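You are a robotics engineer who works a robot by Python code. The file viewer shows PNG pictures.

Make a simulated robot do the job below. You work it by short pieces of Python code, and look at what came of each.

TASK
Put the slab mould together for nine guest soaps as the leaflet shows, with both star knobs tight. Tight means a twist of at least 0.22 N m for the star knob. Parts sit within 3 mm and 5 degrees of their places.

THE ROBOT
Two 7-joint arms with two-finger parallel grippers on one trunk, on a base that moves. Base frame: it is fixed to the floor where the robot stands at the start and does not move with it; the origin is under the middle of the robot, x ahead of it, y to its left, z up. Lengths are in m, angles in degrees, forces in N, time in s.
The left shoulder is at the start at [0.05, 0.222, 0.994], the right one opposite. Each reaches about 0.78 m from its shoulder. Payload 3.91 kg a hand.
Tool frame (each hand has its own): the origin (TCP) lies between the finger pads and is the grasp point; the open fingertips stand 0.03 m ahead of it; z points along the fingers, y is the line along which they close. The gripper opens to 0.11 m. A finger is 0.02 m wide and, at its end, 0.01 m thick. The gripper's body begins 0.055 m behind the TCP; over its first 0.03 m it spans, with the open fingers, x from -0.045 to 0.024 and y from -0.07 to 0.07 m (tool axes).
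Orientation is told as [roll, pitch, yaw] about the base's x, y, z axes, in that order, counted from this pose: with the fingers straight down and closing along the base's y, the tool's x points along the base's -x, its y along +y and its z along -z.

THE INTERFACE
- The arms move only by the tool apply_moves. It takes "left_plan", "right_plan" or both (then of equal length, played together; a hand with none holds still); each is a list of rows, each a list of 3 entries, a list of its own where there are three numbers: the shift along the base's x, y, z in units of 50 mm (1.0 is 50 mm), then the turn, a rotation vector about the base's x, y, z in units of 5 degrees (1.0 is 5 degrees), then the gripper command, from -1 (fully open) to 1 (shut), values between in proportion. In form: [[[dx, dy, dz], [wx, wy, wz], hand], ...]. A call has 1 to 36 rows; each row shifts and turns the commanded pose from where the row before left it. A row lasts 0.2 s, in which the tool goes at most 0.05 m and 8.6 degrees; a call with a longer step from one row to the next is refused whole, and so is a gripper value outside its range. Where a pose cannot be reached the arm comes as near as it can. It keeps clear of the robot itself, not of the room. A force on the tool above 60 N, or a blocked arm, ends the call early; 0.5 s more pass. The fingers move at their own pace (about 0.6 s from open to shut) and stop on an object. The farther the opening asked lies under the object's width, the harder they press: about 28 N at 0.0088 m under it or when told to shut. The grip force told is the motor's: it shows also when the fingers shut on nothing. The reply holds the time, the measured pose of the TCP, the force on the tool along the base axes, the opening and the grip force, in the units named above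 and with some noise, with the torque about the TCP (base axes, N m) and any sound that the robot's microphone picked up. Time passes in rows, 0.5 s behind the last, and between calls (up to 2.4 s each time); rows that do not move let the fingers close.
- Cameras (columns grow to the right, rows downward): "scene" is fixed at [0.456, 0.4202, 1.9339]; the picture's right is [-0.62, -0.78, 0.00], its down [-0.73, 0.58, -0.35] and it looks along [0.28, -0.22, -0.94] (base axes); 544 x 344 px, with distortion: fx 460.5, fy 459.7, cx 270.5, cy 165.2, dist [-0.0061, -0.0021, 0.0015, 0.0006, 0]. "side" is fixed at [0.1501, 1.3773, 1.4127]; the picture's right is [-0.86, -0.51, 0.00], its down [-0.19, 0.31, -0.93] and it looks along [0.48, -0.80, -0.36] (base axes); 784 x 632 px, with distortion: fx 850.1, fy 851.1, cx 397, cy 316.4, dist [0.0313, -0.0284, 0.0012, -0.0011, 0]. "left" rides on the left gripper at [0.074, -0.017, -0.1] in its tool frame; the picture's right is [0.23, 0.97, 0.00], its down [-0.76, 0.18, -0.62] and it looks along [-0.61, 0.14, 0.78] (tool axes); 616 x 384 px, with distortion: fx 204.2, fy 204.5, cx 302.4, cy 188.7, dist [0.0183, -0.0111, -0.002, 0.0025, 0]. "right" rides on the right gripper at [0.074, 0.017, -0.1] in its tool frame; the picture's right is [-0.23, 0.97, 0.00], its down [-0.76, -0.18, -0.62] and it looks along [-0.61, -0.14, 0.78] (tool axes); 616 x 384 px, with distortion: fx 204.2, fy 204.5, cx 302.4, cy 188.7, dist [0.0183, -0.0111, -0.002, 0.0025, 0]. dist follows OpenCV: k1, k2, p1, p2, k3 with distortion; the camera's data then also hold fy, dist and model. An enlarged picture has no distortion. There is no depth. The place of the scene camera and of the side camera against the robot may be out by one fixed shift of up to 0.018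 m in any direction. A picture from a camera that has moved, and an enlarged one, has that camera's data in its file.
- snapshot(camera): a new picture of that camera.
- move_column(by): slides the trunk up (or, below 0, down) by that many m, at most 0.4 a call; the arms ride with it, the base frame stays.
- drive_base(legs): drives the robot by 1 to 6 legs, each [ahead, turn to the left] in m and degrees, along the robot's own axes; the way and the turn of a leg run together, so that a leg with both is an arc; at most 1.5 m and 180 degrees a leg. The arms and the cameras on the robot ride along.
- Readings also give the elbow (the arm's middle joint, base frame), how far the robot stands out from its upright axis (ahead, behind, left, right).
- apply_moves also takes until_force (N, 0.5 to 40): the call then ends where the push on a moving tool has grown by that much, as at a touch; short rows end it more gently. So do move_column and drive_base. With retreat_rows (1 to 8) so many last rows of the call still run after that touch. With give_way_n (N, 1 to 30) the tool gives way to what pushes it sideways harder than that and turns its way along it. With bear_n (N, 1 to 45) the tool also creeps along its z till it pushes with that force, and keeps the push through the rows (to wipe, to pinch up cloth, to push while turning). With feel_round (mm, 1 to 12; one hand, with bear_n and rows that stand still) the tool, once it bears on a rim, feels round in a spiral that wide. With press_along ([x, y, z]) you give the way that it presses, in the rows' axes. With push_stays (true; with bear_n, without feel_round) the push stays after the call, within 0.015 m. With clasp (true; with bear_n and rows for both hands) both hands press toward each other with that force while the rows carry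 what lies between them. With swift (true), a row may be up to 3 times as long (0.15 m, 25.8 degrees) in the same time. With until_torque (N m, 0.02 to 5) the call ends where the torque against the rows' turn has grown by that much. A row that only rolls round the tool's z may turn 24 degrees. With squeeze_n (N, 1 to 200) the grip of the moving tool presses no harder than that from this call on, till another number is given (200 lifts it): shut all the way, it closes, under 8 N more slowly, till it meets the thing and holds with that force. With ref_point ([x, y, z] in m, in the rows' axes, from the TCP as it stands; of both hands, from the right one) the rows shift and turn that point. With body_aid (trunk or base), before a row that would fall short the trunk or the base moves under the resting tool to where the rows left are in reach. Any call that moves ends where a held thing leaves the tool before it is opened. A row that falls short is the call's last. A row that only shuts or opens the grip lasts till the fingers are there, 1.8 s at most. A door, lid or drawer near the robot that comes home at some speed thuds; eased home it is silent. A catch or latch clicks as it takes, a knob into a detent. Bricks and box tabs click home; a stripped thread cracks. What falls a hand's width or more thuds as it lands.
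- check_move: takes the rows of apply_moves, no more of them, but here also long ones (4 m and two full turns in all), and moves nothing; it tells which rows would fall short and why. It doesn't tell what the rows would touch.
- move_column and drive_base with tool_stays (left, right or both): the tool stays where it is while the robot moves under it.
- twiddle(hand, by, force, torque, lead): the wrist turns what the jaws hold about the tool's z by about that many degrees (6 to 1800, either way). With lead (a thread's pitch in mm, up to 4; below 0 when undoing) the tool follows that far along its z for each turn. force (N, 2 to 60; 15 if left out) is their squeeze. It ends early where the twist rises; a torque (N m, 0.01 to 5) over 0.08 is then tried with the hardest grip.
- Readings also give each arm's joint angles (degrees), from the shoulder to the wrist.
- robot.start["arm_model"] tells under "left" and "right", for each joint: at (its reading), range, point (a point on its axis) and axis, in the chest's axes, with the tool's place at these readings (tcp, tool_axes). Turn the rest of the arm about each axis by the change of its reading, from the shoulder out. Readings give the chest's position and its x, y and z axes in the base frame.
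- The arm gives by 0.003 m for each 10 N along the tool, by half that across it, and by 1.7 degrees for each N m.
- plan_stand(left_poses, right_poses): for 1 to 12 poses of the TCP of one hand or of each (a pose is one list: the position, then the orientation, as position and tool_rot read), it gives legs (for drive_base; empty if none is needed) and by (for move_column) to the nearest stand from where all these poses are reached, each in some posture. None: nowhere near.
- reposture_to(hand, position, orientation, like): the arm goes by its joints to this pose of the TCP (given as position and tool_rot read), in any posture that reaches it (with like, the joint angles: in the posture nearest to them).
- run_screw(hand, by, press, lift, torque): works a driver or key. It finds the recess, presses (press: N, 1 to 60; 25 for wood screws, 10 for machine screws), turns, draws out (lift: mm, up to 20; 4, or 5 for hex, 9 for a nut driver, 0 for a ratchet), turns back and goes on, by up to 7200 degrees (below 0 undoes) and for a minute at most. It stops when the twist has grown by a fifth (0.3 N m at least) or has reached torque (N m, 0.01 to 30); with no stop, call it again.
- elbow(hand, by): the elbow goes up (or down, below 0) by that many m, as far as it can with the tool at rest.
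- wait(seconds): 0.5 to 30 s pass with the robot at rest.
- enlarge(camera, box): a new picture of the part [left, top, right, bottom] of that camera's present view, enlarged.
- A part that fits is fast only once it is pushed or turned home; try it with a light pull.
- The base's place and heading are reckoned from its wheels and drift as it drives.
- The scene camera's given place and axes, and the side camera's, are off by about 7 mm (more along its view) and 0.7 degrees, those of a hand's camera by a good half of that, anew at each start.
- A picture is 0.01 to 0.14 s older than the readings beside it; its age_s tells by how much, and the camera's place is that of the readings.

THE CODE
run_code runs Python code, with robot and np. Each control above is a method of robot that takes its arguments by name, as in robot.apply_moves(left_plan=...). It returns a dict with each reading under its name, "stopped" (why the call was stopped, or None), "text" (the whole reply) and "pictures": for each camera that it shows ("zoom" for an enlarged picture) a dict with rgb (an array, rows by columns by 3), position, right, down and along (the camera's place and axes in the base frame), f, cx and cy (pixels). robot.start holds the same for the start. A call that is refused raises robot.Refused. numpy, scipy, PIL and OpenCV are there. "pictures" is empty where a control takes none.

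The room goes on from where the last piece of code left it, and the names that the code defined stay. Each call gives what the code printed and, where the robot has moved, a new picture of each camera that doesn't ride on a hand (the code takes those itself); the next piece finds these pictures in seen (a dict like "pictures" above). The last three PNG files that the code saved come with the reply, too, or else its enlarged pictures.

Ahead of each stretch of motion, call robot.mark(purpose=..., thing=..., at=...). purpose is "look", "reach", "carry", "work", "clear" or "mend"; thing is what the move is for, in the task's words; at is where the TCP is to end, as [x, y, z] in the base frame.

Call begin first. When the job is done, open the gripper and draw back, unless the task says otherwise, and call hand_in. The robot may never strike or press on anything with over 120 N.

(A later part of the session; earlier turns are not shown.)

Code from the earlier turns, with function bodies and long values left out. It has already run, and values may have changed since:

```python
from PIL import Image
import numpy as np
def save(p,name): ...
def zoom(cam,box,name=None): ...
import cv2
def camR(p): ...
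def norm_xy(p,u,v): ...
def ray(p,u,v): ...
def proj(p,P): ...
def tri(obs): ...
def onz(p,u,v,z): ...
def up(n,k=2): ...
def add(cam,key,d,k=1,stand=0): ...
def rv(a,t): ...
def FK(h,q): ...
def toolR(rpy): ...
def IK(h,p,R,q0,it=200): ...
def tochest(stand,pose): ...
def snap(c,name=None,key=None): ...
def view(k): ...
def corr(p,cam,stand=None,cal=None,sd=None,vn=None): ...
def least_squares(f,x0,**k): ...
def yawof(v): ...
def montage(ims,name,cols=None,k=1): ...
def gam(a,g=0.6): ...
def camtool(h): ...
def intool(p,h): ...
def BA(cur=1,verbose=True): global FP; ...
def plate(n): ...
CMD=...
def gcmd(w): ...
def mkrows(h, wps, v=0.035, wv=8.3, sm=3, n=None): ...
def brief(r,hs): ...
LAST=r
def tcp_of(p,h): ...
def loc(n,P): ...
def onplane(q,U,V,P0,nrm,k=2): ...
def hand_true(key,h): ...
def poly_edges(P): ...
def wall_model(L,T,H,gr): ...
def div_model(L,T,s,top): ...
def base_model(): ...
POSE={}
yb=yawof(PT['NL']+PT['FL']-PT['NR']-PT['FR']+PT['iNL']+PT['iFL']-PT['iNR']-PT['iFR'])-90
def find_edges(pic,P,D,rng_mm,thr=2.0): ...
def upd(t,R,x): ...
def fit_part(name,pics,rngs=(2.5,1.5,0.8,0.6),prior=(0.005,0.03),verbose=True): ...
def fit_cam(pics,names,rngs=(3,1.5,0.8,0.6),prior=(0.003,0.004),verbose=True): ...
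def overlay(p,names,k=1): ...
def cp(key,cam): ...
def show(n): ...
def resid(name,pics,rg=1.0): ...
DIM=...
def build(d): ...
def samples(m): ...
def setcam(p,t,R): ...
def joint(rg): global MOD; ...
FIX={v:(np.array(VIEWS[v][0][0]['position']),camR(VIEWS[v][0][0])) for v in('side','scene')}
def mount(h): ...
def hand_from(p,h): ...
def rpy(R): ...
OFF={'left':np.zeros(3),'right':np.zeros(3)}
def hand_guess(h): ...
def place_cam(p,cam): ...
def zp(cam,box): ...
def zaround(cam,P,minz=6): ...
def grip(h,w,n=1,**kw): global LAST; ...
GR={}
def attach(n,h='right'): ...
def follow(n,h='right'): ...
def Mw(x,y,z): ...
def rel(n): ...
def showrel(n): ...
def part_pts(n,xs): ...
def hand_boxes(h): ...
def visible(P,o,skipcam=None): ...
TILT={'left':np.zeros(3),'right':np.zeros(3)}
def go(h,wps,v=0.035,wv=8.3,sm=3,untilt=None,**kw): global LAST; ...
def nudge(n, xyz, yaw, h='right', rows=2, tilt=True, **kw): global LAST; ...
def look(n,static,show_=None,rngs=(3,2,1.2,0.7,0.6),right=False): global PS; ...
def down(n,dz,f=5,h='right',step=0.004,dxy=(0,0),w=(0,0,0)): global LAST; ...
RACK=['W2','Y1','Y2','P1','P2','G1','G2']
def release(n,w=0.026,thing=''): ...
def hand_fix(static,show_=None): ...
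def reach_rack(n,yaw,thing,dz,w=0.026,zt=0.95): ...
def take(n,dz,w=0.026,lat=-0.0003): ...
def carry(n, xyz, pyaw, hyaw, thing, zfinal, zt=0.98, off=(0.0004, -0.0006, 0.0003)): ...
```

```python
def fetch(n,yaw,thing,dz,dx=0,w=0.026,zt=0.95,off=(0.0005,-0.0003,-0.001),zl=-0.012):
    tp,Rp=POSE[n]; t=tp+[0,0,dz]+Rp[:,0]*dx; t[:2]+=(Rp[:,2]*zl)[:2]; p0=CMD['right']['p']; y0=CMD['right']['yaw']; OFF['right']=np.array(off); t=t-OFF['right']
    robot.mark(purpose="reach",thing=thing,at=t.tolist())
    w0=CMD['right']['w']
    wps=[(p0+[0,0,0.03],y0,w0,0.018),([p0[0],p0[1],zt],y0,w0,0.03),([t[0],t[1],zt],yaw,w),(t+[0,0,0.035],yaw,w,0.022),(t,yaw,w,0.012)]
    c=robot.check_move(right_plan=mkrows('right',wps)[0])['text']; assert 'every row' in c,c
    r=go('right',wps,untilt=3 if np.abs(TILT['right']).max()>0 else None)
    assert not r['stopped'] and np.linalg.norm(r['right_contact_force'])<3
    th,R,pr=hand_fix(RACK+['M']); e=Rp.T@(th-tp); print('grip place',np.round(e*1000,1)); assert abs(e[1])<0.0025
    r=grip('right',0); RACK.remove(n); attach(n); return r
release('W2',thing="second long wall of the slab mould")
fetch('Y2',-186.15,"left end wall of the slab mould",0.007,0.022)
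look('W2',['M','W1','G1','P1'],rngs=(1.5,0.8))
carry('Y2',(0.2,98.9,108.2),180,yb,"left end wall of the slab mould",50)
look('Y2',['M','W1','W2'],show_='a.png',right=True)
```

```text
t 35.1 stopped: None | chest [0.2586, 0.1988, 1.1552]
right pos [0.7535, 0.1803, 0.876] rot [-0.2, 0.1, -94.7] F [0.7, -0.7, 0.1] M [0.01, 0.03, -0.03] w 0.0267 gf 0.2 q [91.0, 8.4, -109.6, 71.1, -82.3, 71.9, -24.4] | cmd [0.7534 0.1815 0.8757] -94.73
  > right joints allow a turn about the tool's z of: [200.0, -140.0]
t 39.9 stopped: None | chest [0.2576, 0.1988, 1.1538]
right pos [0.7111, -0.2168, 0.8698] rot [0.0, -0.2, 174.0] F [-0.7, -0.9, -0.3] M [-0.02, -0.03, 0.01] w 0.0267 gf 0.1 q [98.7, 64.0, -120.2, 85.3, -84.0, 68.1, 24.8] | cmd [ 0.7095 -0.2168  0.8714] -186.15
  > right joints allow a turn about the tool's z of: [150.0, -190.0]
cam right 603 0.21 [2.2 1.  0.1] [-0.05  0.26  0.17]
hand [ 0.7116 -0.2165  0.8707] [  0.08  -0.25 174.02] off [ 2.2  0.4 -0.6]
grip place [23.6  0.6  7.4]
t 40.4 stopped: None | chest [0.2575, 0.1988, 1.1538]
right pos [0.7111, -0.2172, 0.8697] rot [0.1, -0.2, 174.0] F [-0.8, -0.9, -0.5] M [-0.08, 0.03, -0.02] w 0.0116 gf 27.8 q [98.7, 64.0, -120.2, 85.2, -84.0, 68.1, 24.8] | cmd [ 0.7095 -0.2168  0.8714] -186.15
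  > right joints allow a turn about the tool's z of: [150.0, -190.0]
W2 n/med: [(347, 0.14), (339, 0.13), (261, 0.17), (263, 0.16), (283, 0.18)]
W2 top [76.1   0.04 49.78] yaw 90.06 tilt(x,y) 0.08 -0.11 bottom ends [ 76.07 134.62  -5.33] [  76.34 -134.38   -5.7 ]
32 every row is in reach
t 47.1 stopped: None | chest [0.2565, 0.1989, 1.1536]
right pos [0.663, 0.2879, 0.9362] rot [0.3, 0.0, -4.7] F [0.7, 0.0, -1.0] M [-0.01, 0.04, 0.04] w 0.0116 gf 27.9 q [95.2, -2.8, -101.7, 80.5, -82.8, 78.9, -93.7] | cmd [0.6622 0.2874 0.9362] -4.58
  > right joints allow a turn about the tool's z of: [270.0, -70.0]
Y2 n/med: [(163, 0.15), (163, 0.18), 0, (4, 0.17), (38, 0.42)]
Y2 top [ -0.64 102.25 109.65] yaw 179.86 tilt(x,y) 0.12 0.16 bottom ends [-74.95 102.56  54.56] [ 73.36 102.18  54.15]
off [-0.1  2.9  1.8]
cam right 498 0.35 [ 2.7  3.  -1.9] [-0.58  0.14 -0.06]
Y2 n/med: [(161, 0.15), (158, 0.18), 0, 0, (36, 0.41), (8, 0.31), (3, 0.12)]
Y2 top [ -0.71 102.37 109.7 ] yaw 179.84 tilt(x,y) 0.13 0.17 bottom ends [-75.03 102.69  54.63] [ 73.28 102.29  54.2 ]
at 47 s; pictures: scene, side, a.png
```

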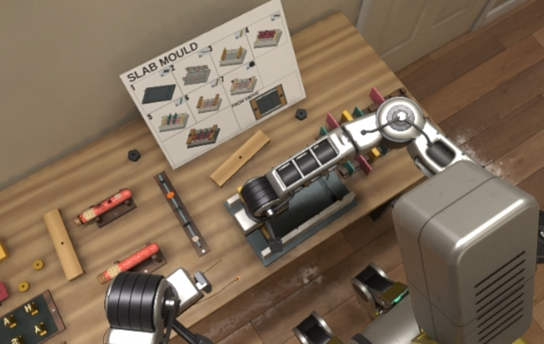

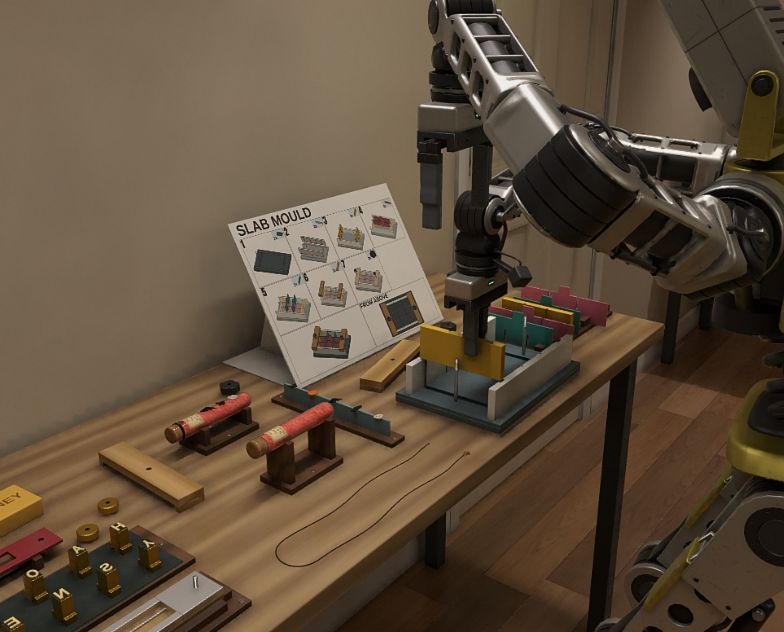

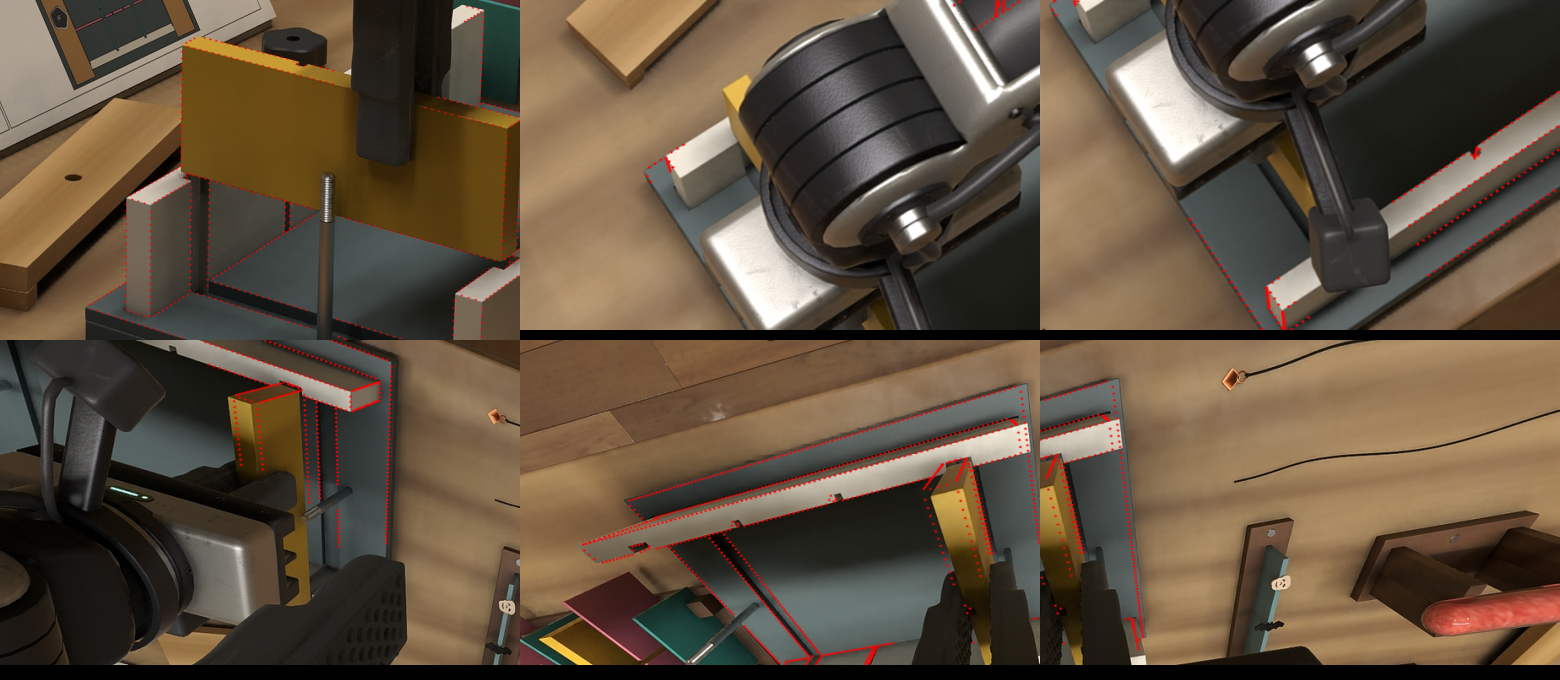

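```python
def look(n,static,show_=None,rngs=(2,1.2,0.7,0.5)):
    L={'W':DIM['WL'],'Y':DIM['YL'],'P':DIM['PL'],'G':DIM['GL']}.get(n[0],95)/1000+0.01
    ps=[zaround(c,part_pts(n,xs)) for c in('side','scene') for xs in((-L,0),(0,L))]
    pl=[zaround('left',part_pts(n,(-L,L))),zaround('left',np.array([Mw(x,y,0) for x in(-96,96) for y in(-142,142)]))]
    fit_cam(pl,static,rngs=(3,2,1,0.7),verbose=False); OFF['left']=hand_from(pl[0],'left')[0]-CMD['left']['p']
    pr=[]
    if n in GR:
        pr=[zp('right',[0,0,340,212]),zp('right',[276,0,616,212]),zp('right',[190,0,370,112])]
        fit_cam(pr,static,rngs=(3,2,1.2,0.7,0.5)); th,Rh=hand_from(pr[0],'right'); OFF['right']=th-CMD['right']['p']; print('off',np.round(1000*OFF['right'],1),np.round(rpy(Rh),2))
        POSE[n]=(th+Rh@GR[n][0],Rh@GR[n][1])
    global PS; PS=ps+pl[:1]+pr
    fit_part(n,PS,rngs=rngs); showrel(n)
    if n in GR:
        d=Rh.T@(POSE[n][0]-th); print('in hand',np.round(d*1000,1)); GR[n]=(d,Rh.T@POSE[n][1])
    if show_: montage([cv2.resize(overlay(p,[n]+static),(520,int(520*p['rgb'].shape[0]/p['rgb'].shape[1])),interpolation=cv2.INTER_AREA)[-340:] for p in [PS[i] for i in(1,4,-1 if pr else 2)]],show_,3)
    else: Image.new('RGB',(8,8)).save('a.png')
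OFF['right']=np.array([0.0004,0,0.0003]); follow('Y2')
look('Y2',['M','W1','W2'],show_='a.png')
```

```text
cam right 927 0.29 [ 1.  -1.3 -0.7] [ 0.36 -0.05  0.06]
off [ 1.5 -0.6 -0.4] [ 0.36 -0.02 -4.52]
Y2 n/med: [(159, 0.25), (162, 0.25), 0, 0, (87, 0.44), (65, 0.17), (42, 0.15), (29, 0.29)]
Y2 top [  1.33  98.85 108.05] yaw -179.92 tilt(x,y) 0.47 0.08 bottom ends [-72.9   99.2   52.87] [75.41 99.41 52.66]
in hand [-23.6  -0.2   6.8]
at 47 s; pictures: a.png
```

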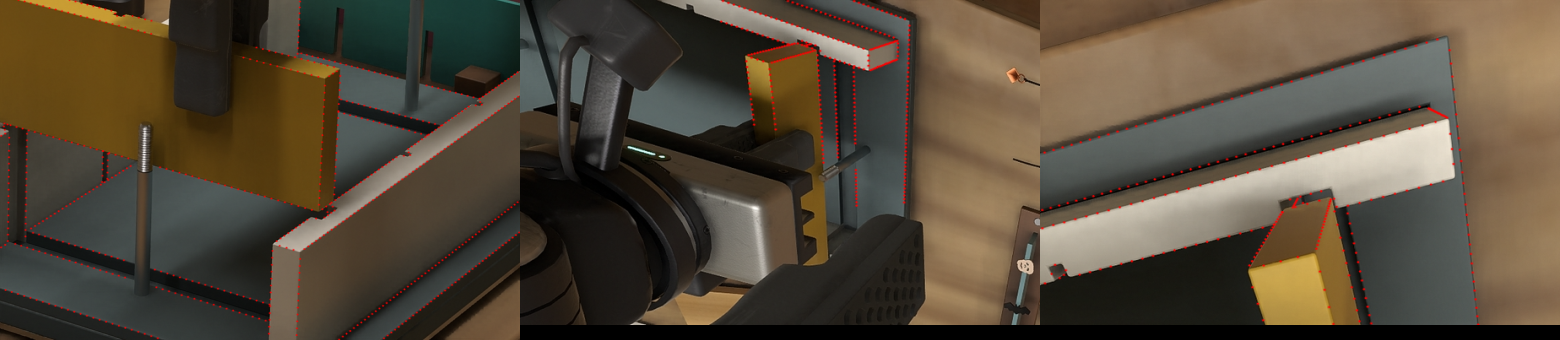

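```python
r=nudge('Y2',(0.13,98.87,106.3),180,rows=1,tilt=False)
look('Y2',['M','W1','W2'])
```

```text
shift [-1.16 -0.22 -1.75] turn [ 0.    0.   -0.08]
t 47.9 stopped: None | chest [0.2565, 0.1989, 1.1536]
right pos [0.6618, 0.2868, 0.9339] rot [0.3, 0.0, -4.6] F [0.6, 0.5, -0.7] M [0.0, 0.06, 0.02] w 0.0116 gf 28.0 q [95.1, -2.7, -101.8, 80.8, -82.9, 78.7, -93.4] | cmd [0.6611 0.2872 0.9345] -4.66
  > right joints allow a turn about the tool's z of: [270.0, -70.0]
cam right 921 0.28 [-0.4 -0.7  0.1] [ 0.35 -0.08  0.08]
off [ 1.3 -0.7 -0.4] [ 0.35 -0.05 -4.58]
Y2 n/med: [(158, 0.21), (162, 0.25), 0, 0, (85, 0.42), (60, 0.15), (38, 0.06), (29, 0.38)]
Y2 top [  0.02  98.5  106.5 ] yaw -179.98 tilt(x,y) 0.43 0.07 bottom ends [-74.2   98.89  51.3 ] [74.11 98.94 51.12]
in hand [-23.6  -0.1   6.6]
at 48 s; pictures: scene, side, a.png
```

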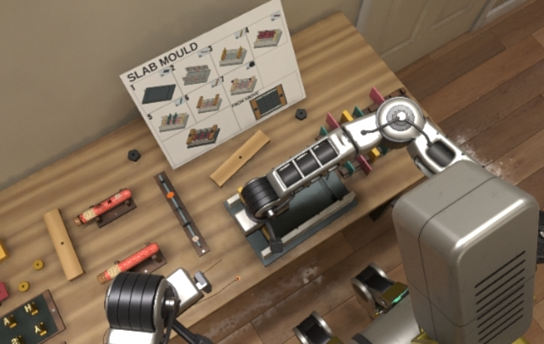

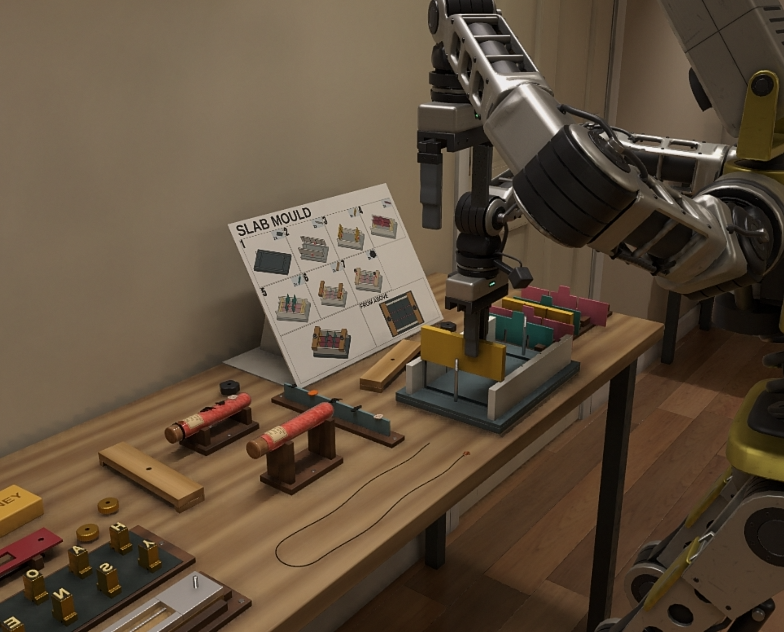

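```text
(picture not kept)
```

```python
r=down('Y2',0.058,step=0.005,f=5)
look('Y2',['M','W1','W2'],show_='a.png')
```

```text
t 50.7 stopped: None | chest [0.2564, 0.1988, 1.1536]
right pos [0.6607, 0.2863, 0.8778] rot [0.2, 0.1, -4.6] F [0.7, 1.0, 0.2] M [0.0, -0.04, 0.03] w 0.0116 gf 28.6 q [89.3, -4.0, -106.2, 78.6, -87.5, 73.8, -93.4] | cmd [0.6611 0.2872 0.8765] -4.66
  > right joints allow a turn about the tool's z of: [270.0, -70.0]
cam right 626 0.3 [ 1.3 -0.1  1.7] [ 0.28  0.65 -0.09]
off [ 1.4 -0.4  0.4] [ 0.22  0.67 -4.75]
Y2 n/med: [(66, 0.14), (68, 0.16), 0, 0, (28, 0.39), (34, 0.29), (21, 0.25), (9, 0.29)]
Y2 top [-0.4  99.11 50.17] yaw -179.79 tilt(x,y) -0.28 -0.18 bottom ends [-74.38  98.57  -5.35] [73.92 99.11 -4.88]
in hand [-23.2   0.3   5.5]
at 51 s; pictures: scene, side, a.png
```

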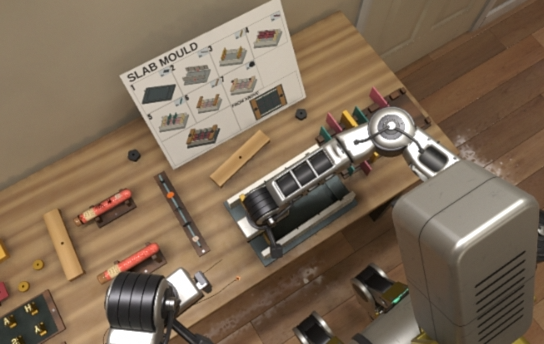

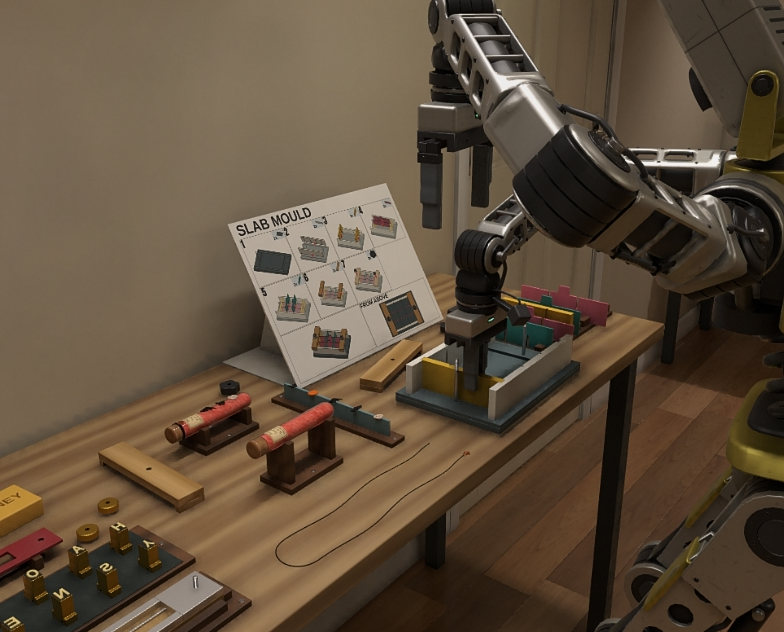

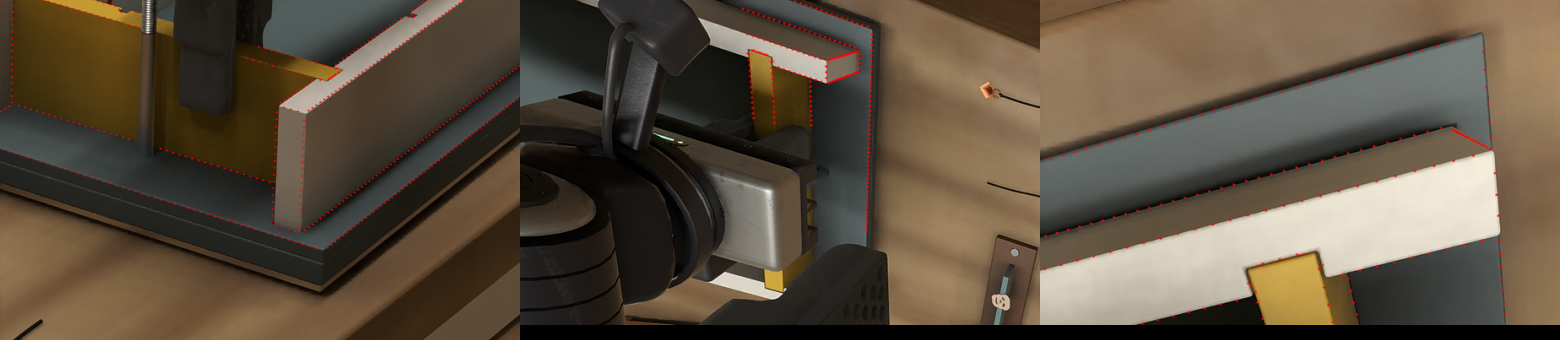

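```python
MOULD=['M','W1','W2','Y2']
def survey(show_=None,rngs=(1.5,0.8,0.6)):
    box=lambda xs,ys:np.array([Mw(x,y,z) for x in xs for y in ys for z in(0,65)])
    ps=[zaround(c,box((-96,96),ys)) for c in('side','scene') for ys in((-142,0),(0,142))]; pl=[zaround('left',box((-96,96),(-142,142)))]
    o=POSE['M']; fit_part('M',ps,rngs=rngs,prior=(0.002,0.001),verbose=False); d=POSE['M'][0]-o[0]; print('base moved',np.round(d*1000,2),round(yawof(POSE['M'][1][:,0])-yb,2))
    if np.linalg.norm(d[:2])<0.0005: POSE['M']=o
    for n in MOULD[1:]: fit_part(n,ps,rngs=rngs,verbose=False)
    fit_cam(pl,MOULD,rngs=(3,2,1,0.7),verbose=False)
    for n in MOULD[1:]: fit_part(n,ps+pl,rngs=(0.6,),verbose=False); showrel(n)
    if show_: montage([overlay(p,MOULD) for p in (ps[2],ps[3])],show_)
release('Y2',thing="left end wall of the slab mould")
fetch('Y1',-6.15,"right end wall of the slab mould",0.007,-0.023,off=(0.001,0,-0.0007))
survey()
carry('Y1',(0,-98.6,107.6),0,yb-0.05,"right end wall of the slab mould",50,off=(0.0012,-0.0003,-0.0003))
look('Y1',MOULD,show_='a.png')
```

```text
t 51.2 stopped: None | chest [0.2564, 0.1989, 1.1536]
right pos [0.6605, 0.2865, 0.8777] rot [0.2, 0.1, -4.6] F [-0.3, -0.5, 0.6] M [0.03, -0.01, 0.0] w 0.0266 gf 0.1 q [89.3, -4.0, -106.2, 78.6, -87.4, 73.8, -93.4] | cmd [0.6611 0.2872 0.8765] -4.66
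  > right joints allow a turn about the tool's z of: [270.0, -70.0]
t 55.8 stopped: None | chest [0.2565, 0.1989, 1.1534]
right pos [0.6797, -0.0645, 0.8722] rot [-0.2, 0.2, -6.2] F [0.2, 1.0, 0.2] M [-0.02, -0.01, 0.02] w 0.0266 gf 0.0 q [93.6, 55.3, -112.5, 105.2, -93.1, 70.8, -124.3] | cmd [ 0.68   -0.0653  0.8713] -6.15
  > right joints allow a turn about the tool's z of: [290.0, -40.0]
cam right 866 0.2 [0.2 0.4 1.3] [0.06 0.1  0.18]
hand [ 0.6811 -0.0646  0.8718] [ 0.05  0.1  -5.97] off [1.1 0.7 0.5]
grip place [-22.9   0.5   8.2]
t 56.4 stopped: None | chest [0.2564, 0.1988, 1.1534]
right pos [0.6795, -0.0647, 0.872] rot [-0.2, 0.2, -6.2] F [-0.9, 0.3, 0.0] M [0.01, -0.03, -0.03] w 0.0117 gf 28.2 q [93.6, 55.4, -112.5, 105.2, -93.2, 70.8, -124.3] | cmd [ 0.68   -0.0653  0.8713] -6.15
  > right joints allow a turn about the tool's z of: [290.0, -40.0]
base moved [ 0.27 -0.16 -0.03] 0.0
W1 top [-76.16   0.03  49.9 ] yaw -89.80 tilt(x,y) 0.07 0.00 bottom ends [ -75.69 -134.4    -5.56] [-76.63 134.6   -5.21]
W2 top [76.19 -0.03 49.78] yaw 90.05 tilt(x,y) 0.08 -0.06 bottom ends [ 76.13 134.55  -5.33] [  76.35 -134.45   -5.68]
Y2 top [-0.82 99.17 50.08] yaw -180.00 tilt(x,y) -0.36 0.02 bottom ends [-75.    98.82  -5.18] [73.31 98.83 -5.23]
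14 every row is in reach
t 59.5 stopped: None | chest [0.2565, 0.1988, 1.1534]
right pos [0.6461, 0.0904, 0.937] rot [-0.1, 0.0, -4.6] F [0.9, -0.4, -0.2] M [0.0, 0.02, 0.0] w 0.0117 gf 28.0 q [99.9, 34.4, -106.8, 112.5, -86.6, 76.7, -99.2] | cmd [0.6461 0.0902 0.9371] -4.63
  > right joints allow a turn about the tool's z of: [270.0, -70.0]
cam right 948 0.26 [-0.1  1.   1.3] [-0.14  0.04 -0.01]
off [1.  0.4 1.1] [-0.15  0.03 -4.64]
Y1 n/med: [(265, 0.19), (265, 0.19), (38, 0.21), (37, 0.18), (90, 1.1), (59, 0.14), (42, 0.1), (28, 0.35)]
Y1 top [ -0.32 -98.18 108.75] yaw -0.32 tilt(x,y) -0.20 -0.13 bottom ends [ 73.96 -98.8   53.62] [-74.35 -97.96  53.29]
in hand [-22.9  -0.3   8.4]
at 60 s; pictures: scene, side, a.png
```

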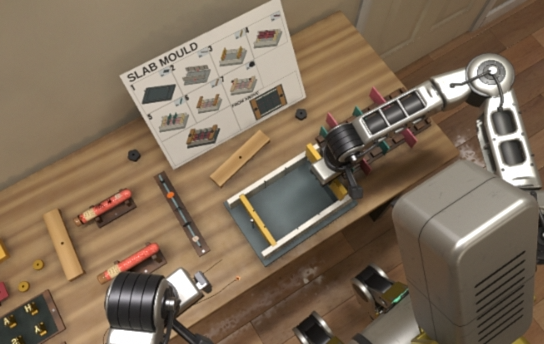

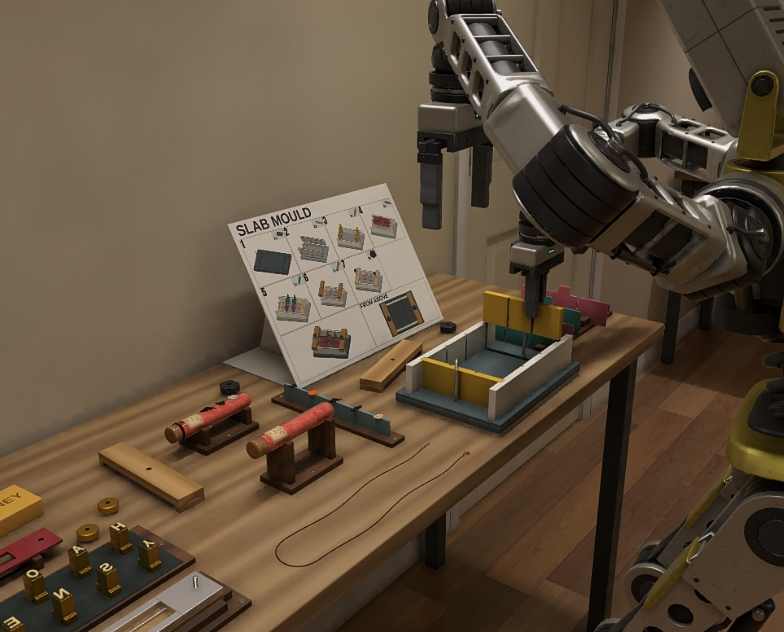

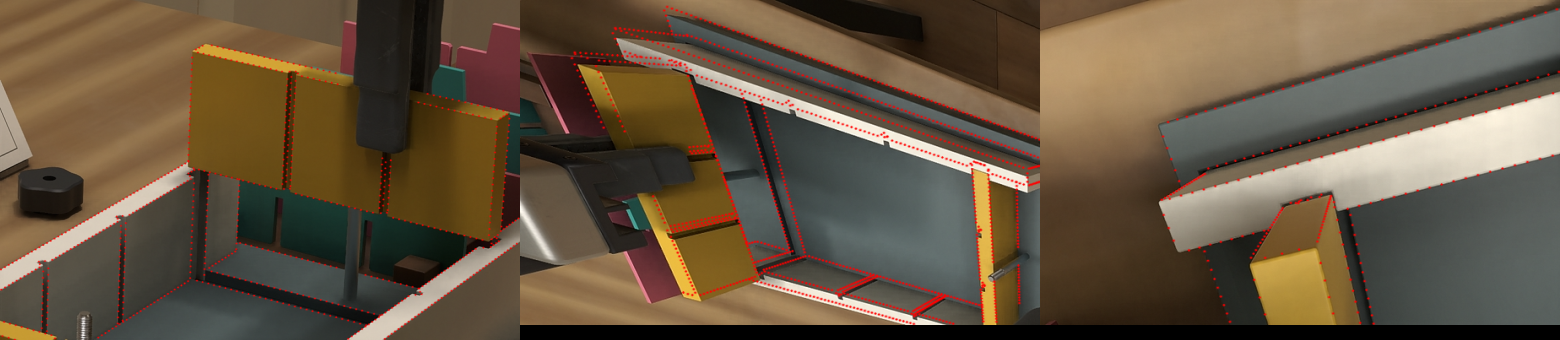

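```python
print(OFF['left']); OFF['left']=np.array([0.001,-0.001,0.0026])
box=lambda xs,ys:np.array([Mw(x,y,z) for x in xs for y in ys for z in(0,65)])
pl=[zaround('left',box((-96,96),(-142,142)))]; fit_cam(pl,MOULD,rngs=(4,3,2,1,0.7,0.6)); print(hand_from(pl[0],'left')[0]-CMD['left']['p'])
FIX['left']=(np.array(pl[0]['position']),camR(pl[0]))
look('Y1',MOULD,show_='a.png')
```

```text
[ 0.0093 -0.0005 -0.0047]
cam left 961 0.09 [0.3 0.2 0.5] [ 0.14  0.02 -0.14]
[ 0.0013 -0.0008  0.0031]
cam right 946 0.26 [0.1 0.3 0. ] [-0.15  0.04 -0.01]
off [1.  0.5 1.1] [-0.15  0.03 -4.64]
Y1 n/med: [(266, 0.18), (265, 0.17), (37, 0.2), (36, 0.18), (194, 0.25), (56, 0.14), (42, 0.14), (23, 0.52)]
Y1 top [ -0.4  -98.15 108.74] yaw -0.27 tilt(x,y) -0.24 -0.15 bottom ends [ 73.9  -98.73  53.65] [-74.41 -98.03  53.26]
in hand [-22.8  -0.3   8.4]
at 60 s; pictures: a.png
```

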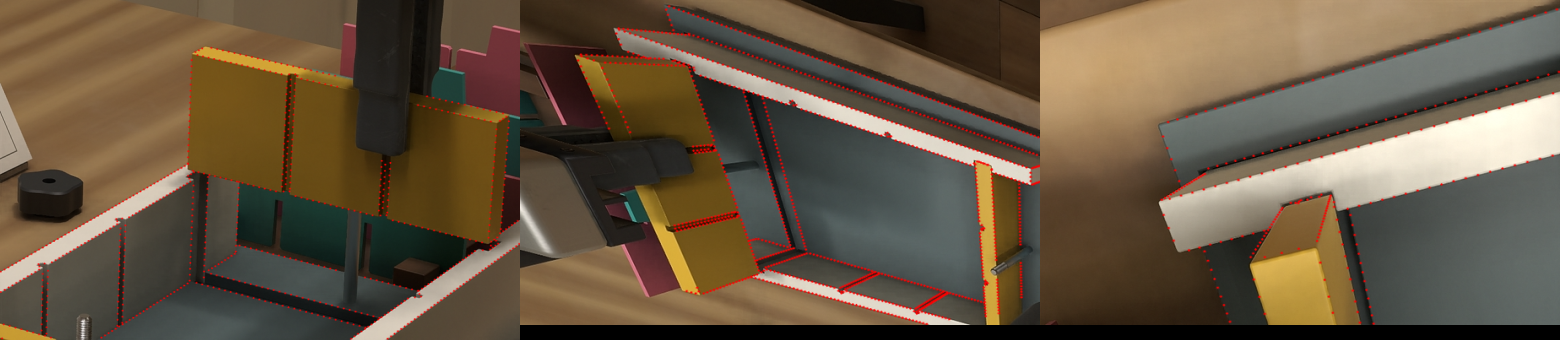

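```python
r=nudge('Y1',(0.23,-98.7,106.2),0,rows=1,tilt=False)
look('Y1',MOULD)
def ends(n):
    t,R=rel(n); L={'W':DIM['WL'],'Y':DIM['YL'],'P':DIM['PL'],'G':DIM['GL']}[n[0]]; H=DIM['WH'] if n[0] in 'WY' else DIM['DH']; return np.array([t+R@[L,0,-H],t+R@[-L,0,-H]])
e=ends('Y1')
if abs(e[:,0].mean()-0.23)<0.3 and np.abs(e[:,1]+98.7).max()<0.4:
    r=down('Y1',0.058,step=0.005,f=5); look('Y1',MOULD,show_='a.png')
```

```text
shift [ 0.47 -0.51 -2.54] turn [0.   0.   0.27]
t 60.0 stopped: None | chest [0.2566, 0.1989, 1.1534]
right pos [0.6472, 0.0901, 0.9349] rot [-0.2, 0.1, -4.6] F [0.2, -0.2, -0.1] M [0.04, 0.01, -0.01] w 0.0117 gf 28.2 q [99.6, 34.2, -106.9, 112.0, -86.9, 76.5, -99.4] | cmd [0.6466 0.0897 0.9345] -4.36
  > right joints allow a turn about the tool's z of: [270.0, -70.0]
cam right 933 0.27 [1.5 1.3 0.2] [-0.17  0.08 -0.29]
off [2.2 1.1 1.3] [-0.17  0.07 -4.64]
Y1 n/med: [(263, 0.17), (260, 0.17), (38, 0.18), (38, 0.13), (188, 0.17), (62, 0.12), (42, 0.11), (26, 0.42)]
Y1 top [  1.29 -97.89 106.44] yaw -0.29 tilt(x,y) -0.24 -0.11 bottom ends [ 75.55 -98.5   51.29] [-72.76 -97.75  51.  ]
in hand [-22.8  -0.3   8.4]
at 60 s; pictures: scene, side, a.png
```

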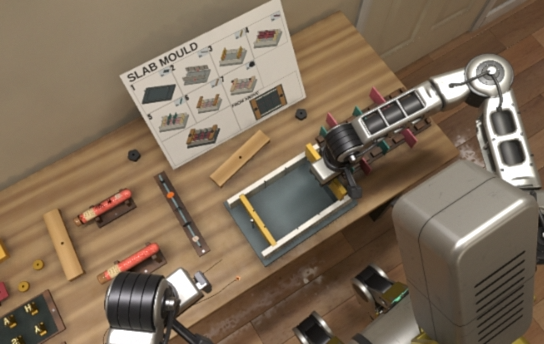

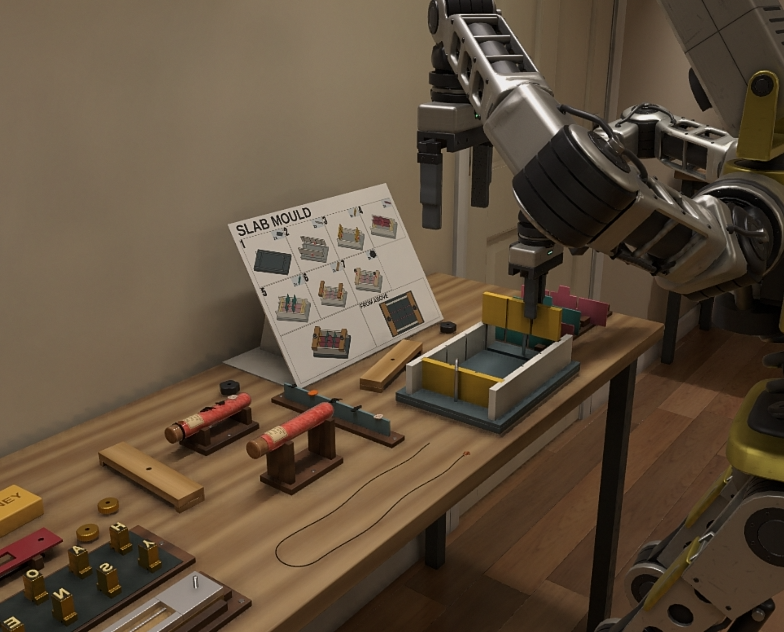

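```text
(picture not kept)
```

```python
r=nudge('Y1',(0.45,-98.6,106.3),-0.15,rows=1,tilt=False)
look('Y1',MOULD)
e=ends('Y1')
if abs(e[:,0].mean()-0.23)<0.35 and np.abs(e[:,1]+98.7).max()<0.45:
    r=down('Y1',0.058,step=0.005,f=5); look('Y1',MOULD,show_='a.png')
```

```text
shift [-0.97 -0.5  -0.14] turn [0.   0.   0.14]
t 60.5 stopped: None | chest [0.2565, 0.1988, 1.1534]
right pos [0.6461, 0.09, 0.933] rot [-0.2, 0.0, -4.2] F [0.2, 0.0, -0.8] M [0.01, 0.02, 0.0] w 0.0117 gf 27.8 q [99.6, 34.4, -106.9, 112.3, -86.9, 76.5, -99.9] | cmd [0.6456 0.0892 0.9344] -4.21
  > right joints allow a turn about the tool's z of: [270.0, -70.0]
cam right 944 0.27 [ 0.4 -0.1 -0. ] [-0.16  0.07  0.06]
off [2.5 0.8 1.2] [-0.17  0.06 -4.15]
Y1 n/med: [(268, 0.16), (266, 0.17), (38, 0.32), (37, 0.17), (179, 0.14), (60, 0.12), (42, 0.1), (29, 0.36)]
Y1 top [  0.82 -98.64 106.23] yaw 0.16 tilt(x,y) -0.22 -0.09 bottom ends [ 75.05 -98.64  51.05] [-73.26 -99.06  50.84]
in hand [-23.   -0.3   8.4]
at 61 s; pictures: scene, side, a.png
```

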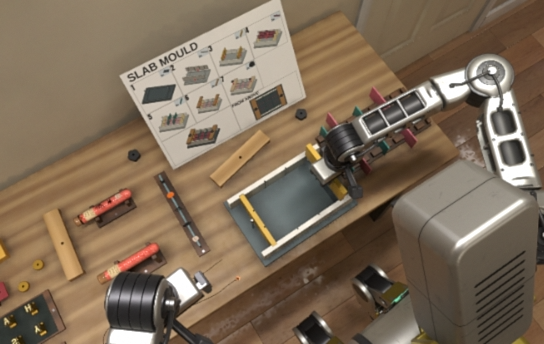

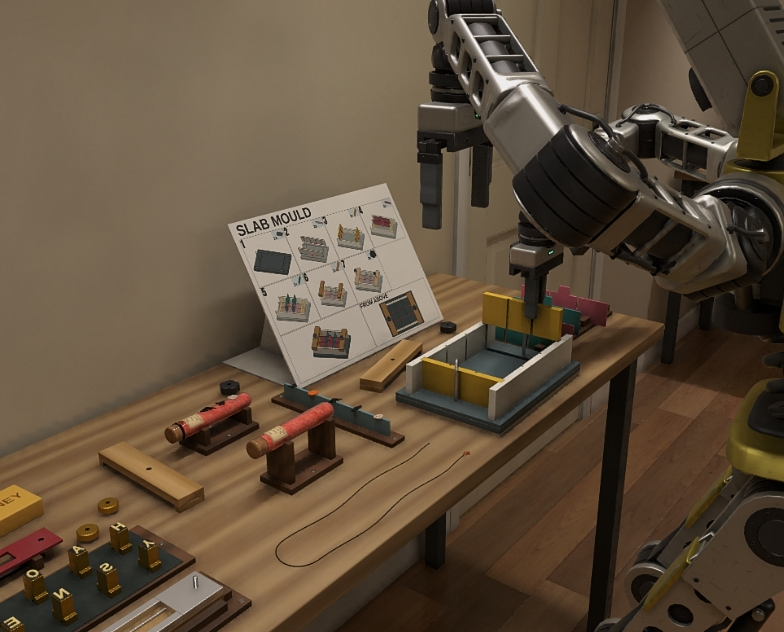

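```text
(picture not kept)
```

```python
def down(n,dz,f=5,h='right',step=0.005,pre=None,**kw):
    global LAST
    rows=[]; d=np.array([0,0,-dz]); g=gcmd(CMD[h]['w']); rest=dz
    if pre is not None:
        d0=POSE['M'][1]@np.array([pre[0],pre[1],0])/1000; d[:2]=d0[:2]; d0[2]=-0.0007; wz=pre[2] if len(pre)>2 else 0
        rows+=[[(d0/0.05).tolist(),[0,0,wz/5],g],[[0,0,-0.0015/0.05],[0,0,0],g]]; rest-=0.0022; CMD[h]['yaw']+=wz
    k=max(1,int(np.ceil(rest/step))); rows+=[[[0,0,-rest/0.05/k],[0,0,0],g]]*k
    r=robot.apply_moves(**{h+'_plan':rows},until_force=f,**kw); LAST=r
    if r['stopped']: d[2]=r[h+'_position'][2]-CMD[h]['p'][2]
    CMD[h]['p']=CMD[h]['p']+d
    if n: POSE[n]=(POSE[n][0]+d,POSE[n][1])
    brief(r,[h]); return r
r=down('Y1',0.058,pre=(-0.65,0.1)); look('Y1',MOULD,show_='a.png')
```

```text
t 63.6 stopped: None | chest [0.2565, 0.1989, 1.1534]
right pos [0.6458, 0.0884, 0.8788] rot [-0.1, 0.1, -4.2] F [0.1, -0.7, 1.0] M [-0.01, 0.03, 0.0] w 0.0117 gf 28.2 q [93.0, 33.1, -110.5, 110.1, -94.1, 71.5, -98.9] | cmd [0.6449 0.0894 0.8764] -4.21
  > right joints allow a turn about the tool's z of: [270.0, -70.0]
cam right 570 0.42 [ 1.3 -1.1  2. ] [0.25 0.63 0.13]
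off [2.8 0.2 2.4] [ 0.2   0.64 -4.08]
Y1 n/med: [(145, 0.19), (144, 0.15), (7, 0.09), (18, 0.55), (69, 0.24), (35, 0.15), (25, 0.17), (8, 0.33)]
Y1 top [ -0.17 -98.63  49.86] yaw 0.57 tilt(x,y) -0.40 -0.18 bottom ends [ 74.15 -98.28  -5.21] [-74.15 -99.75  -5.65]
in hand [-22.4   0.    7.7]
at 64 s; pictures: scene, side, a.png
```

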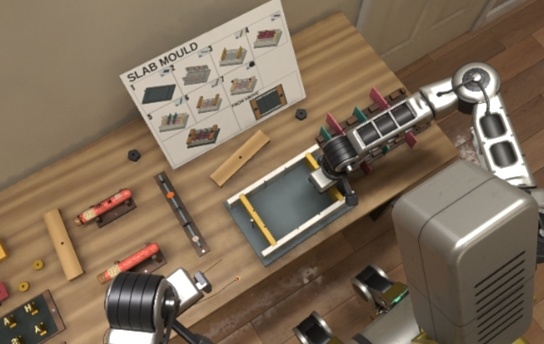

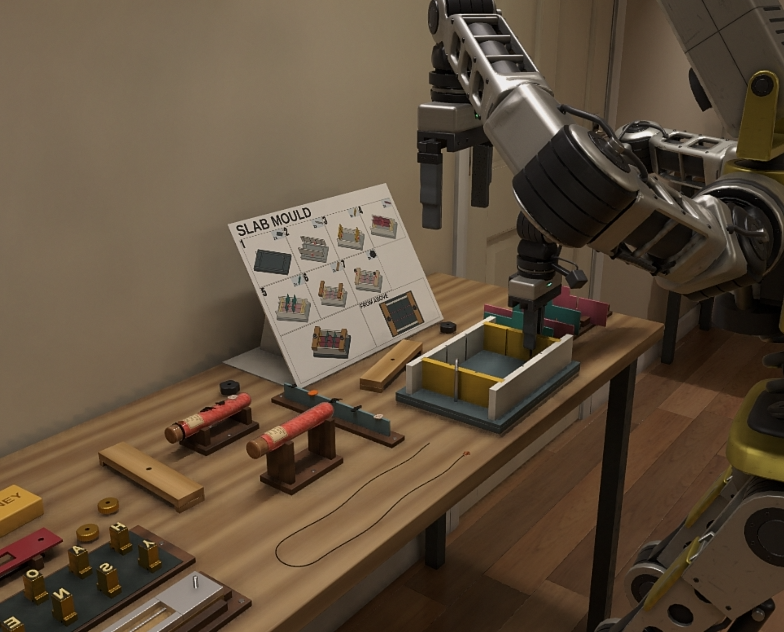

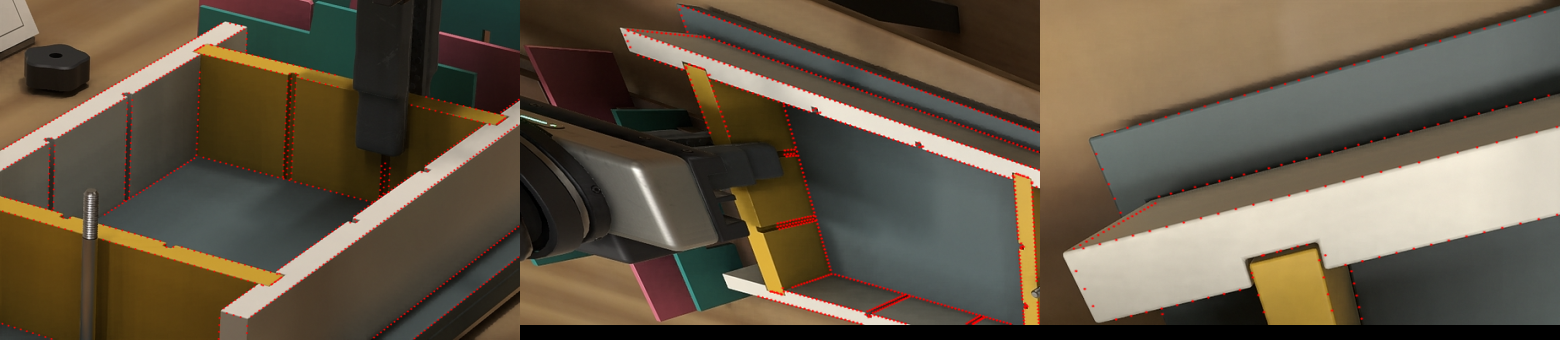

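```python
MOULD.append('Y1')
def groove(n,sgn,axis):
    # centre of the narrow groove's floor at the top of wall n, mould frame mm; the one on side sgn of that axis
    t,R=rel(n); c=DIM['Yc'] if n[0]=='Y' else DIM['Wc']; G=[t+R@[s*c,DIM['WT']-DIM['Wn'],0] for s in(1,-1)]
    return max(G,key=lambda g:sgn*g[axis])
release('Y1',thing="right end wall of the slab mould")
fetch('P1',-6.15,"first long divider of the slab mould",0.021,0,w=0.02,off=(0.0015,0.0004,0.0005),zl=-0.04)
survey()
ga,gb=groove('Y2',1,0),groove('Y1',1,0); gc=(ga+gb)/2; gy=yawof(gb-ga); print(ga,gb,gy,DIM['PL'])
carry('P1',(gc[0],gc[1],100.2),-90,yb+gy-0.1,"first long divider of the slab mould",48,off=(0.0012,-0.0004,0.0008),zt=0.985)
look('P1',MOULD,show_='a.png')
```

```text
t 64.2 stopped: None | chest [0.2564, 0.1989, 1.1534]
right pos [0.6458, 0.0884, 0.8787] rot [-0.2, 0.1, -4.2] F [-0.5, -0.1, -0.4] M [-0.02, 0.0, 0.0] w 0.0268 gf 0.0 q [93.0, 33.0, -110.5, 110.1, -94.1, 71.5, -98.9] | cmd [0.6449 0.0894 0.8764] -4.21
  > right joints allow a turn about the tool's z of: [270.0, -70.0]
t 67.4 stopped: None | chest [0.2583, 0.1992, 1.1604]
right pos [0.7074, -0.0329, 0.878] rot [0.3, 0.0, -5.9] F [0.0, 1.1, 0.2] M [0.0, 0.0, -0.01] w 0.0205 gf 0.1 q [92.0, 47.8, -110.1, 98.9, -91.5, 71.1, -123.3] | cmd [ 0.7062 -0.0316  0.8763] -6.15
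  > right joints allow a turn about the tool's z of: [290.0, -50.0]
cam right 886 0.17 [ 0.3 -2.   1.2] [ 0.36 -0.16  0.34]
hand [ 0.7085 -0.0321  0.878 ] [ 0.38 -0.12 -5.81] off [ 2.2 -0.5  1.7]
grip place [ 0.8  1.3 22.2]
t 68.0 stopped: None | chest [0.2582, 0.1993, 1.1604]
right pos [0.7074, -0.0325, 0.8781] rot [0.3, 0.0, -6.3] F [0.1, -0.9, 0.8] M [0.07, 0.0, 0.04] w 0.0021 gf 28.4 q [92.0, 47.8, -110.1, 98.9, -91.5, 71.1, -122.9] | cmd [ 0.7062 -0.0316  0.8763] -6.15
  > right joints allow a turn about the tool's z of: [290.0, -50.0]
base moved [ 0.19 -0.08  0.04] 0.0
W1 top [-76.42  -0.52  49.92] yaw -89.96 tilt(x,y) 0.07 -0.00 bottom ends [ -76.33 -134.95   -5.54] [-76.51 134.05  -5.19]
W2 top [76.19  0.01 49.79] yaw 90.06 tilt(x,y) 0.08 -0.07 bottom ends [ 76.12 134.58  -5.31] [  76.39 -134.42   -5.67]
Y2 top [-0.8  98.96 50.08] yaw -179.81 tilt(x,y) -0.35 0.02 bottom ends [-74.97  98.38  -5.19] [73.34 98.86 -5.23]
Y1 top [  0.12 -98.87  49.84] yaw 0.27 tilt(x,y) -0.24 0.01 bottom ends [ 74.26 -98.76  -5.47] [-74.05 -99.45  -5.43]
[23.1859 96.5984 50.0849] [ 24.0832 -96.3134  49.824 ] -89.73347610931073 95.62655663215926
20 every row is in reach
t 72.5 stopped: None | chest [0.2582, 0.1993, 1.1602]
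right pos [0.7013, 0.1838, 0.9431] rot [0.0, 0.3, -94.4] F [0.0, 0.1, 0.0] M [0.01, -0.01, -0.02] w 0.0021 gf 27.5 q [99.3, 13.6, -107.0, 88.9, -80.3, 75.4, -13.3] | cmd [0.7003 0.1842 0.9426] -94.41
  > right joints allow a turn about the tool's z of: [190.0, -160.0]
cam right 1016 0.26 [-0.2 -0.1  0.4] [0.23 0.01 0.08]
off [ 1.  -0.1  0.9] [ -0.03   0.23 -94.33]
P1 n/med: [(225, 0.12), (226, 0.13), (122, 0.08), (90, 0.12), (185, 0.38), (113, 0.23), (73, 0.14), (66, 0.45)]
P1 top [ 23.26   0.56 100.38] yaw -89.71 tilt(x,y) 0.32 -0.01 bottom ends [ 23.75 -94.8   52.15] [22.78 96.45 53.21]
in hand [ 0.9 -0.2 22.2]
at 72 s; pictures: scene, side, a.png
```

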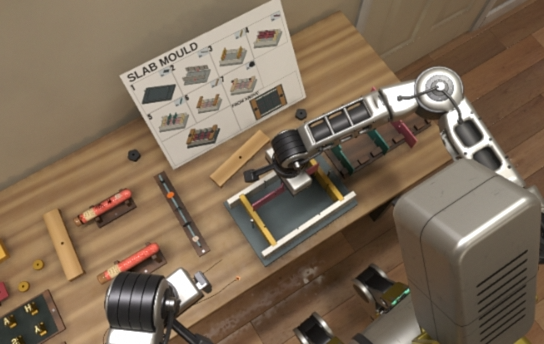

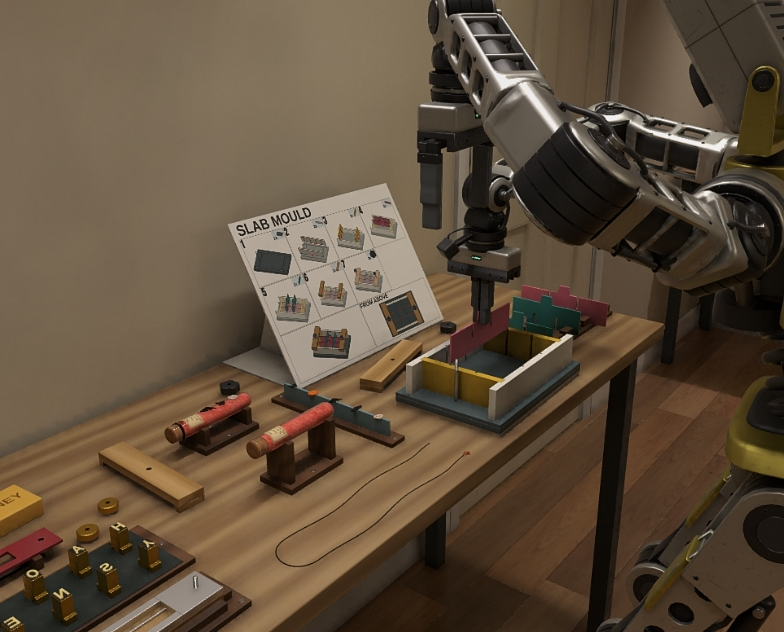

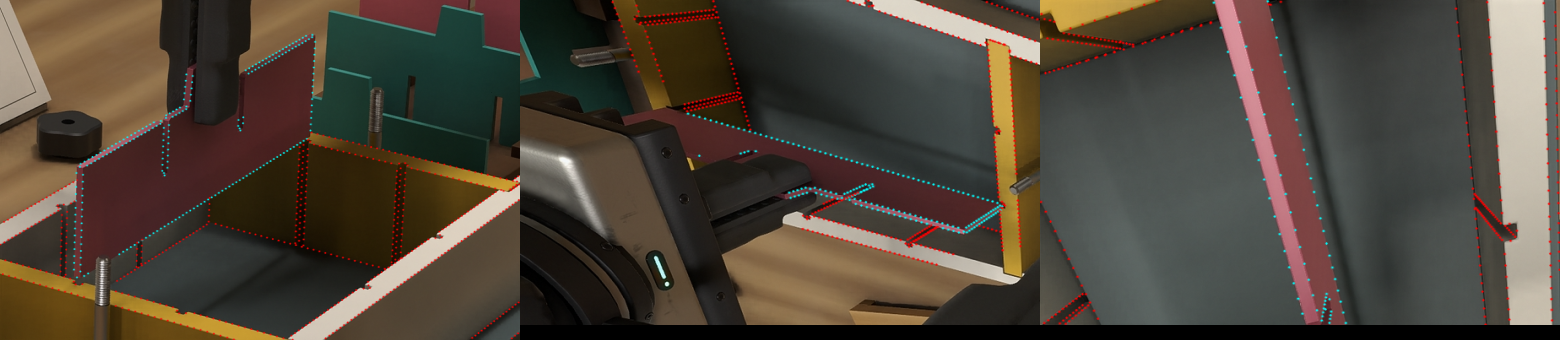

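```python
def err(n,ga,gb):
    e=ends(n); ax=int(np.argmax(np.abs((ga-gb)[:2]))); e=e[np.argsort(e[:,ax])]; g=np.array([ga,gb]); g=g[np.argsort(g[:,ax])]
    lat=(g-e)[:,1-ax]; lon=(g-e)[:,ax].mean(); d=np.zeros(3); d[ax]=lon; d[1-ax]=lat.mean(); d[2]=(yawof(g[1]-g[0])-yawof(e[1]-e[0]))
    print('to go: lateral at ends',np.round(lat,2),'along %.2f'%lon,'yaw %.2f'%d[2],'gap',np.round((e-g)[:,2],1)); return d,lat,lon
d,lat,lon=err('P1',ga,gb)
r=nudge('P1',(gc[0],gc[1],99.6),gy,rows=1,tilt=False)
look('P1',MOULD); d,lat,lon=err('P1',ga,gb)
if np.abs(lat).max()<0.45 and abs(lon)<0.7:
    r=down('P1',0.053,pre=d*0.8,f=4); look('P1',MOULD,show_='a.png')
```

```text
to go: lateral at ends [0.34 0.4 ] along -0.68 yaw -0.02 gap [2.3 3.1]
shift [ 0.32 -0.7  -0.78] turn [ 0.    0.   -0.02]
t 73.0 stopped: None | chest [0.2583, 0.1993, 1.1602]
right pos [0.7002, 0.184, 0.9431] rot [0.0, 0.3, -94.4] F [0.3, 0.6, -0.1] M [-0.02, 0.01, -0.02] w 0.0021 gf 27.9 q [99.3, 13.7, -106.9, 88.8, -80.2, 75.5, -13.5] | cmd [0.7007 0.1835 0.9418] -94.44
  > right joints allow a turn about the tool's z of: [190.0, -160.0]
cam right 1033 0.27 [0.4 0.  1.2] [0.22 0.03 0.13]
off [1.5 0.3 1.9] [ -0.05   0.22 -94.3 ]
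P1 n/med: [(224, 0.13), (226, 0.14), (126, 0.1), (96, 0.15), (182, 0.32), (112, 0.22), (72, 0.12), (66, 0.24)]
P1 top [ 24.02   0.3  100.68] yaw -89.67 tilt(x,y) 0.33 -0.04 bottom ends [ 24.59 -95.05  52.42] [23.5  96.2  53.53]
in hand [ 0.9 -0.2 22.1]
to go: lateral at ends [-0.5  -0.32] along -0.43 yaw -0.06 gap [2.6 3.4]
at 73 s; pictures: scene, side, a.png
```

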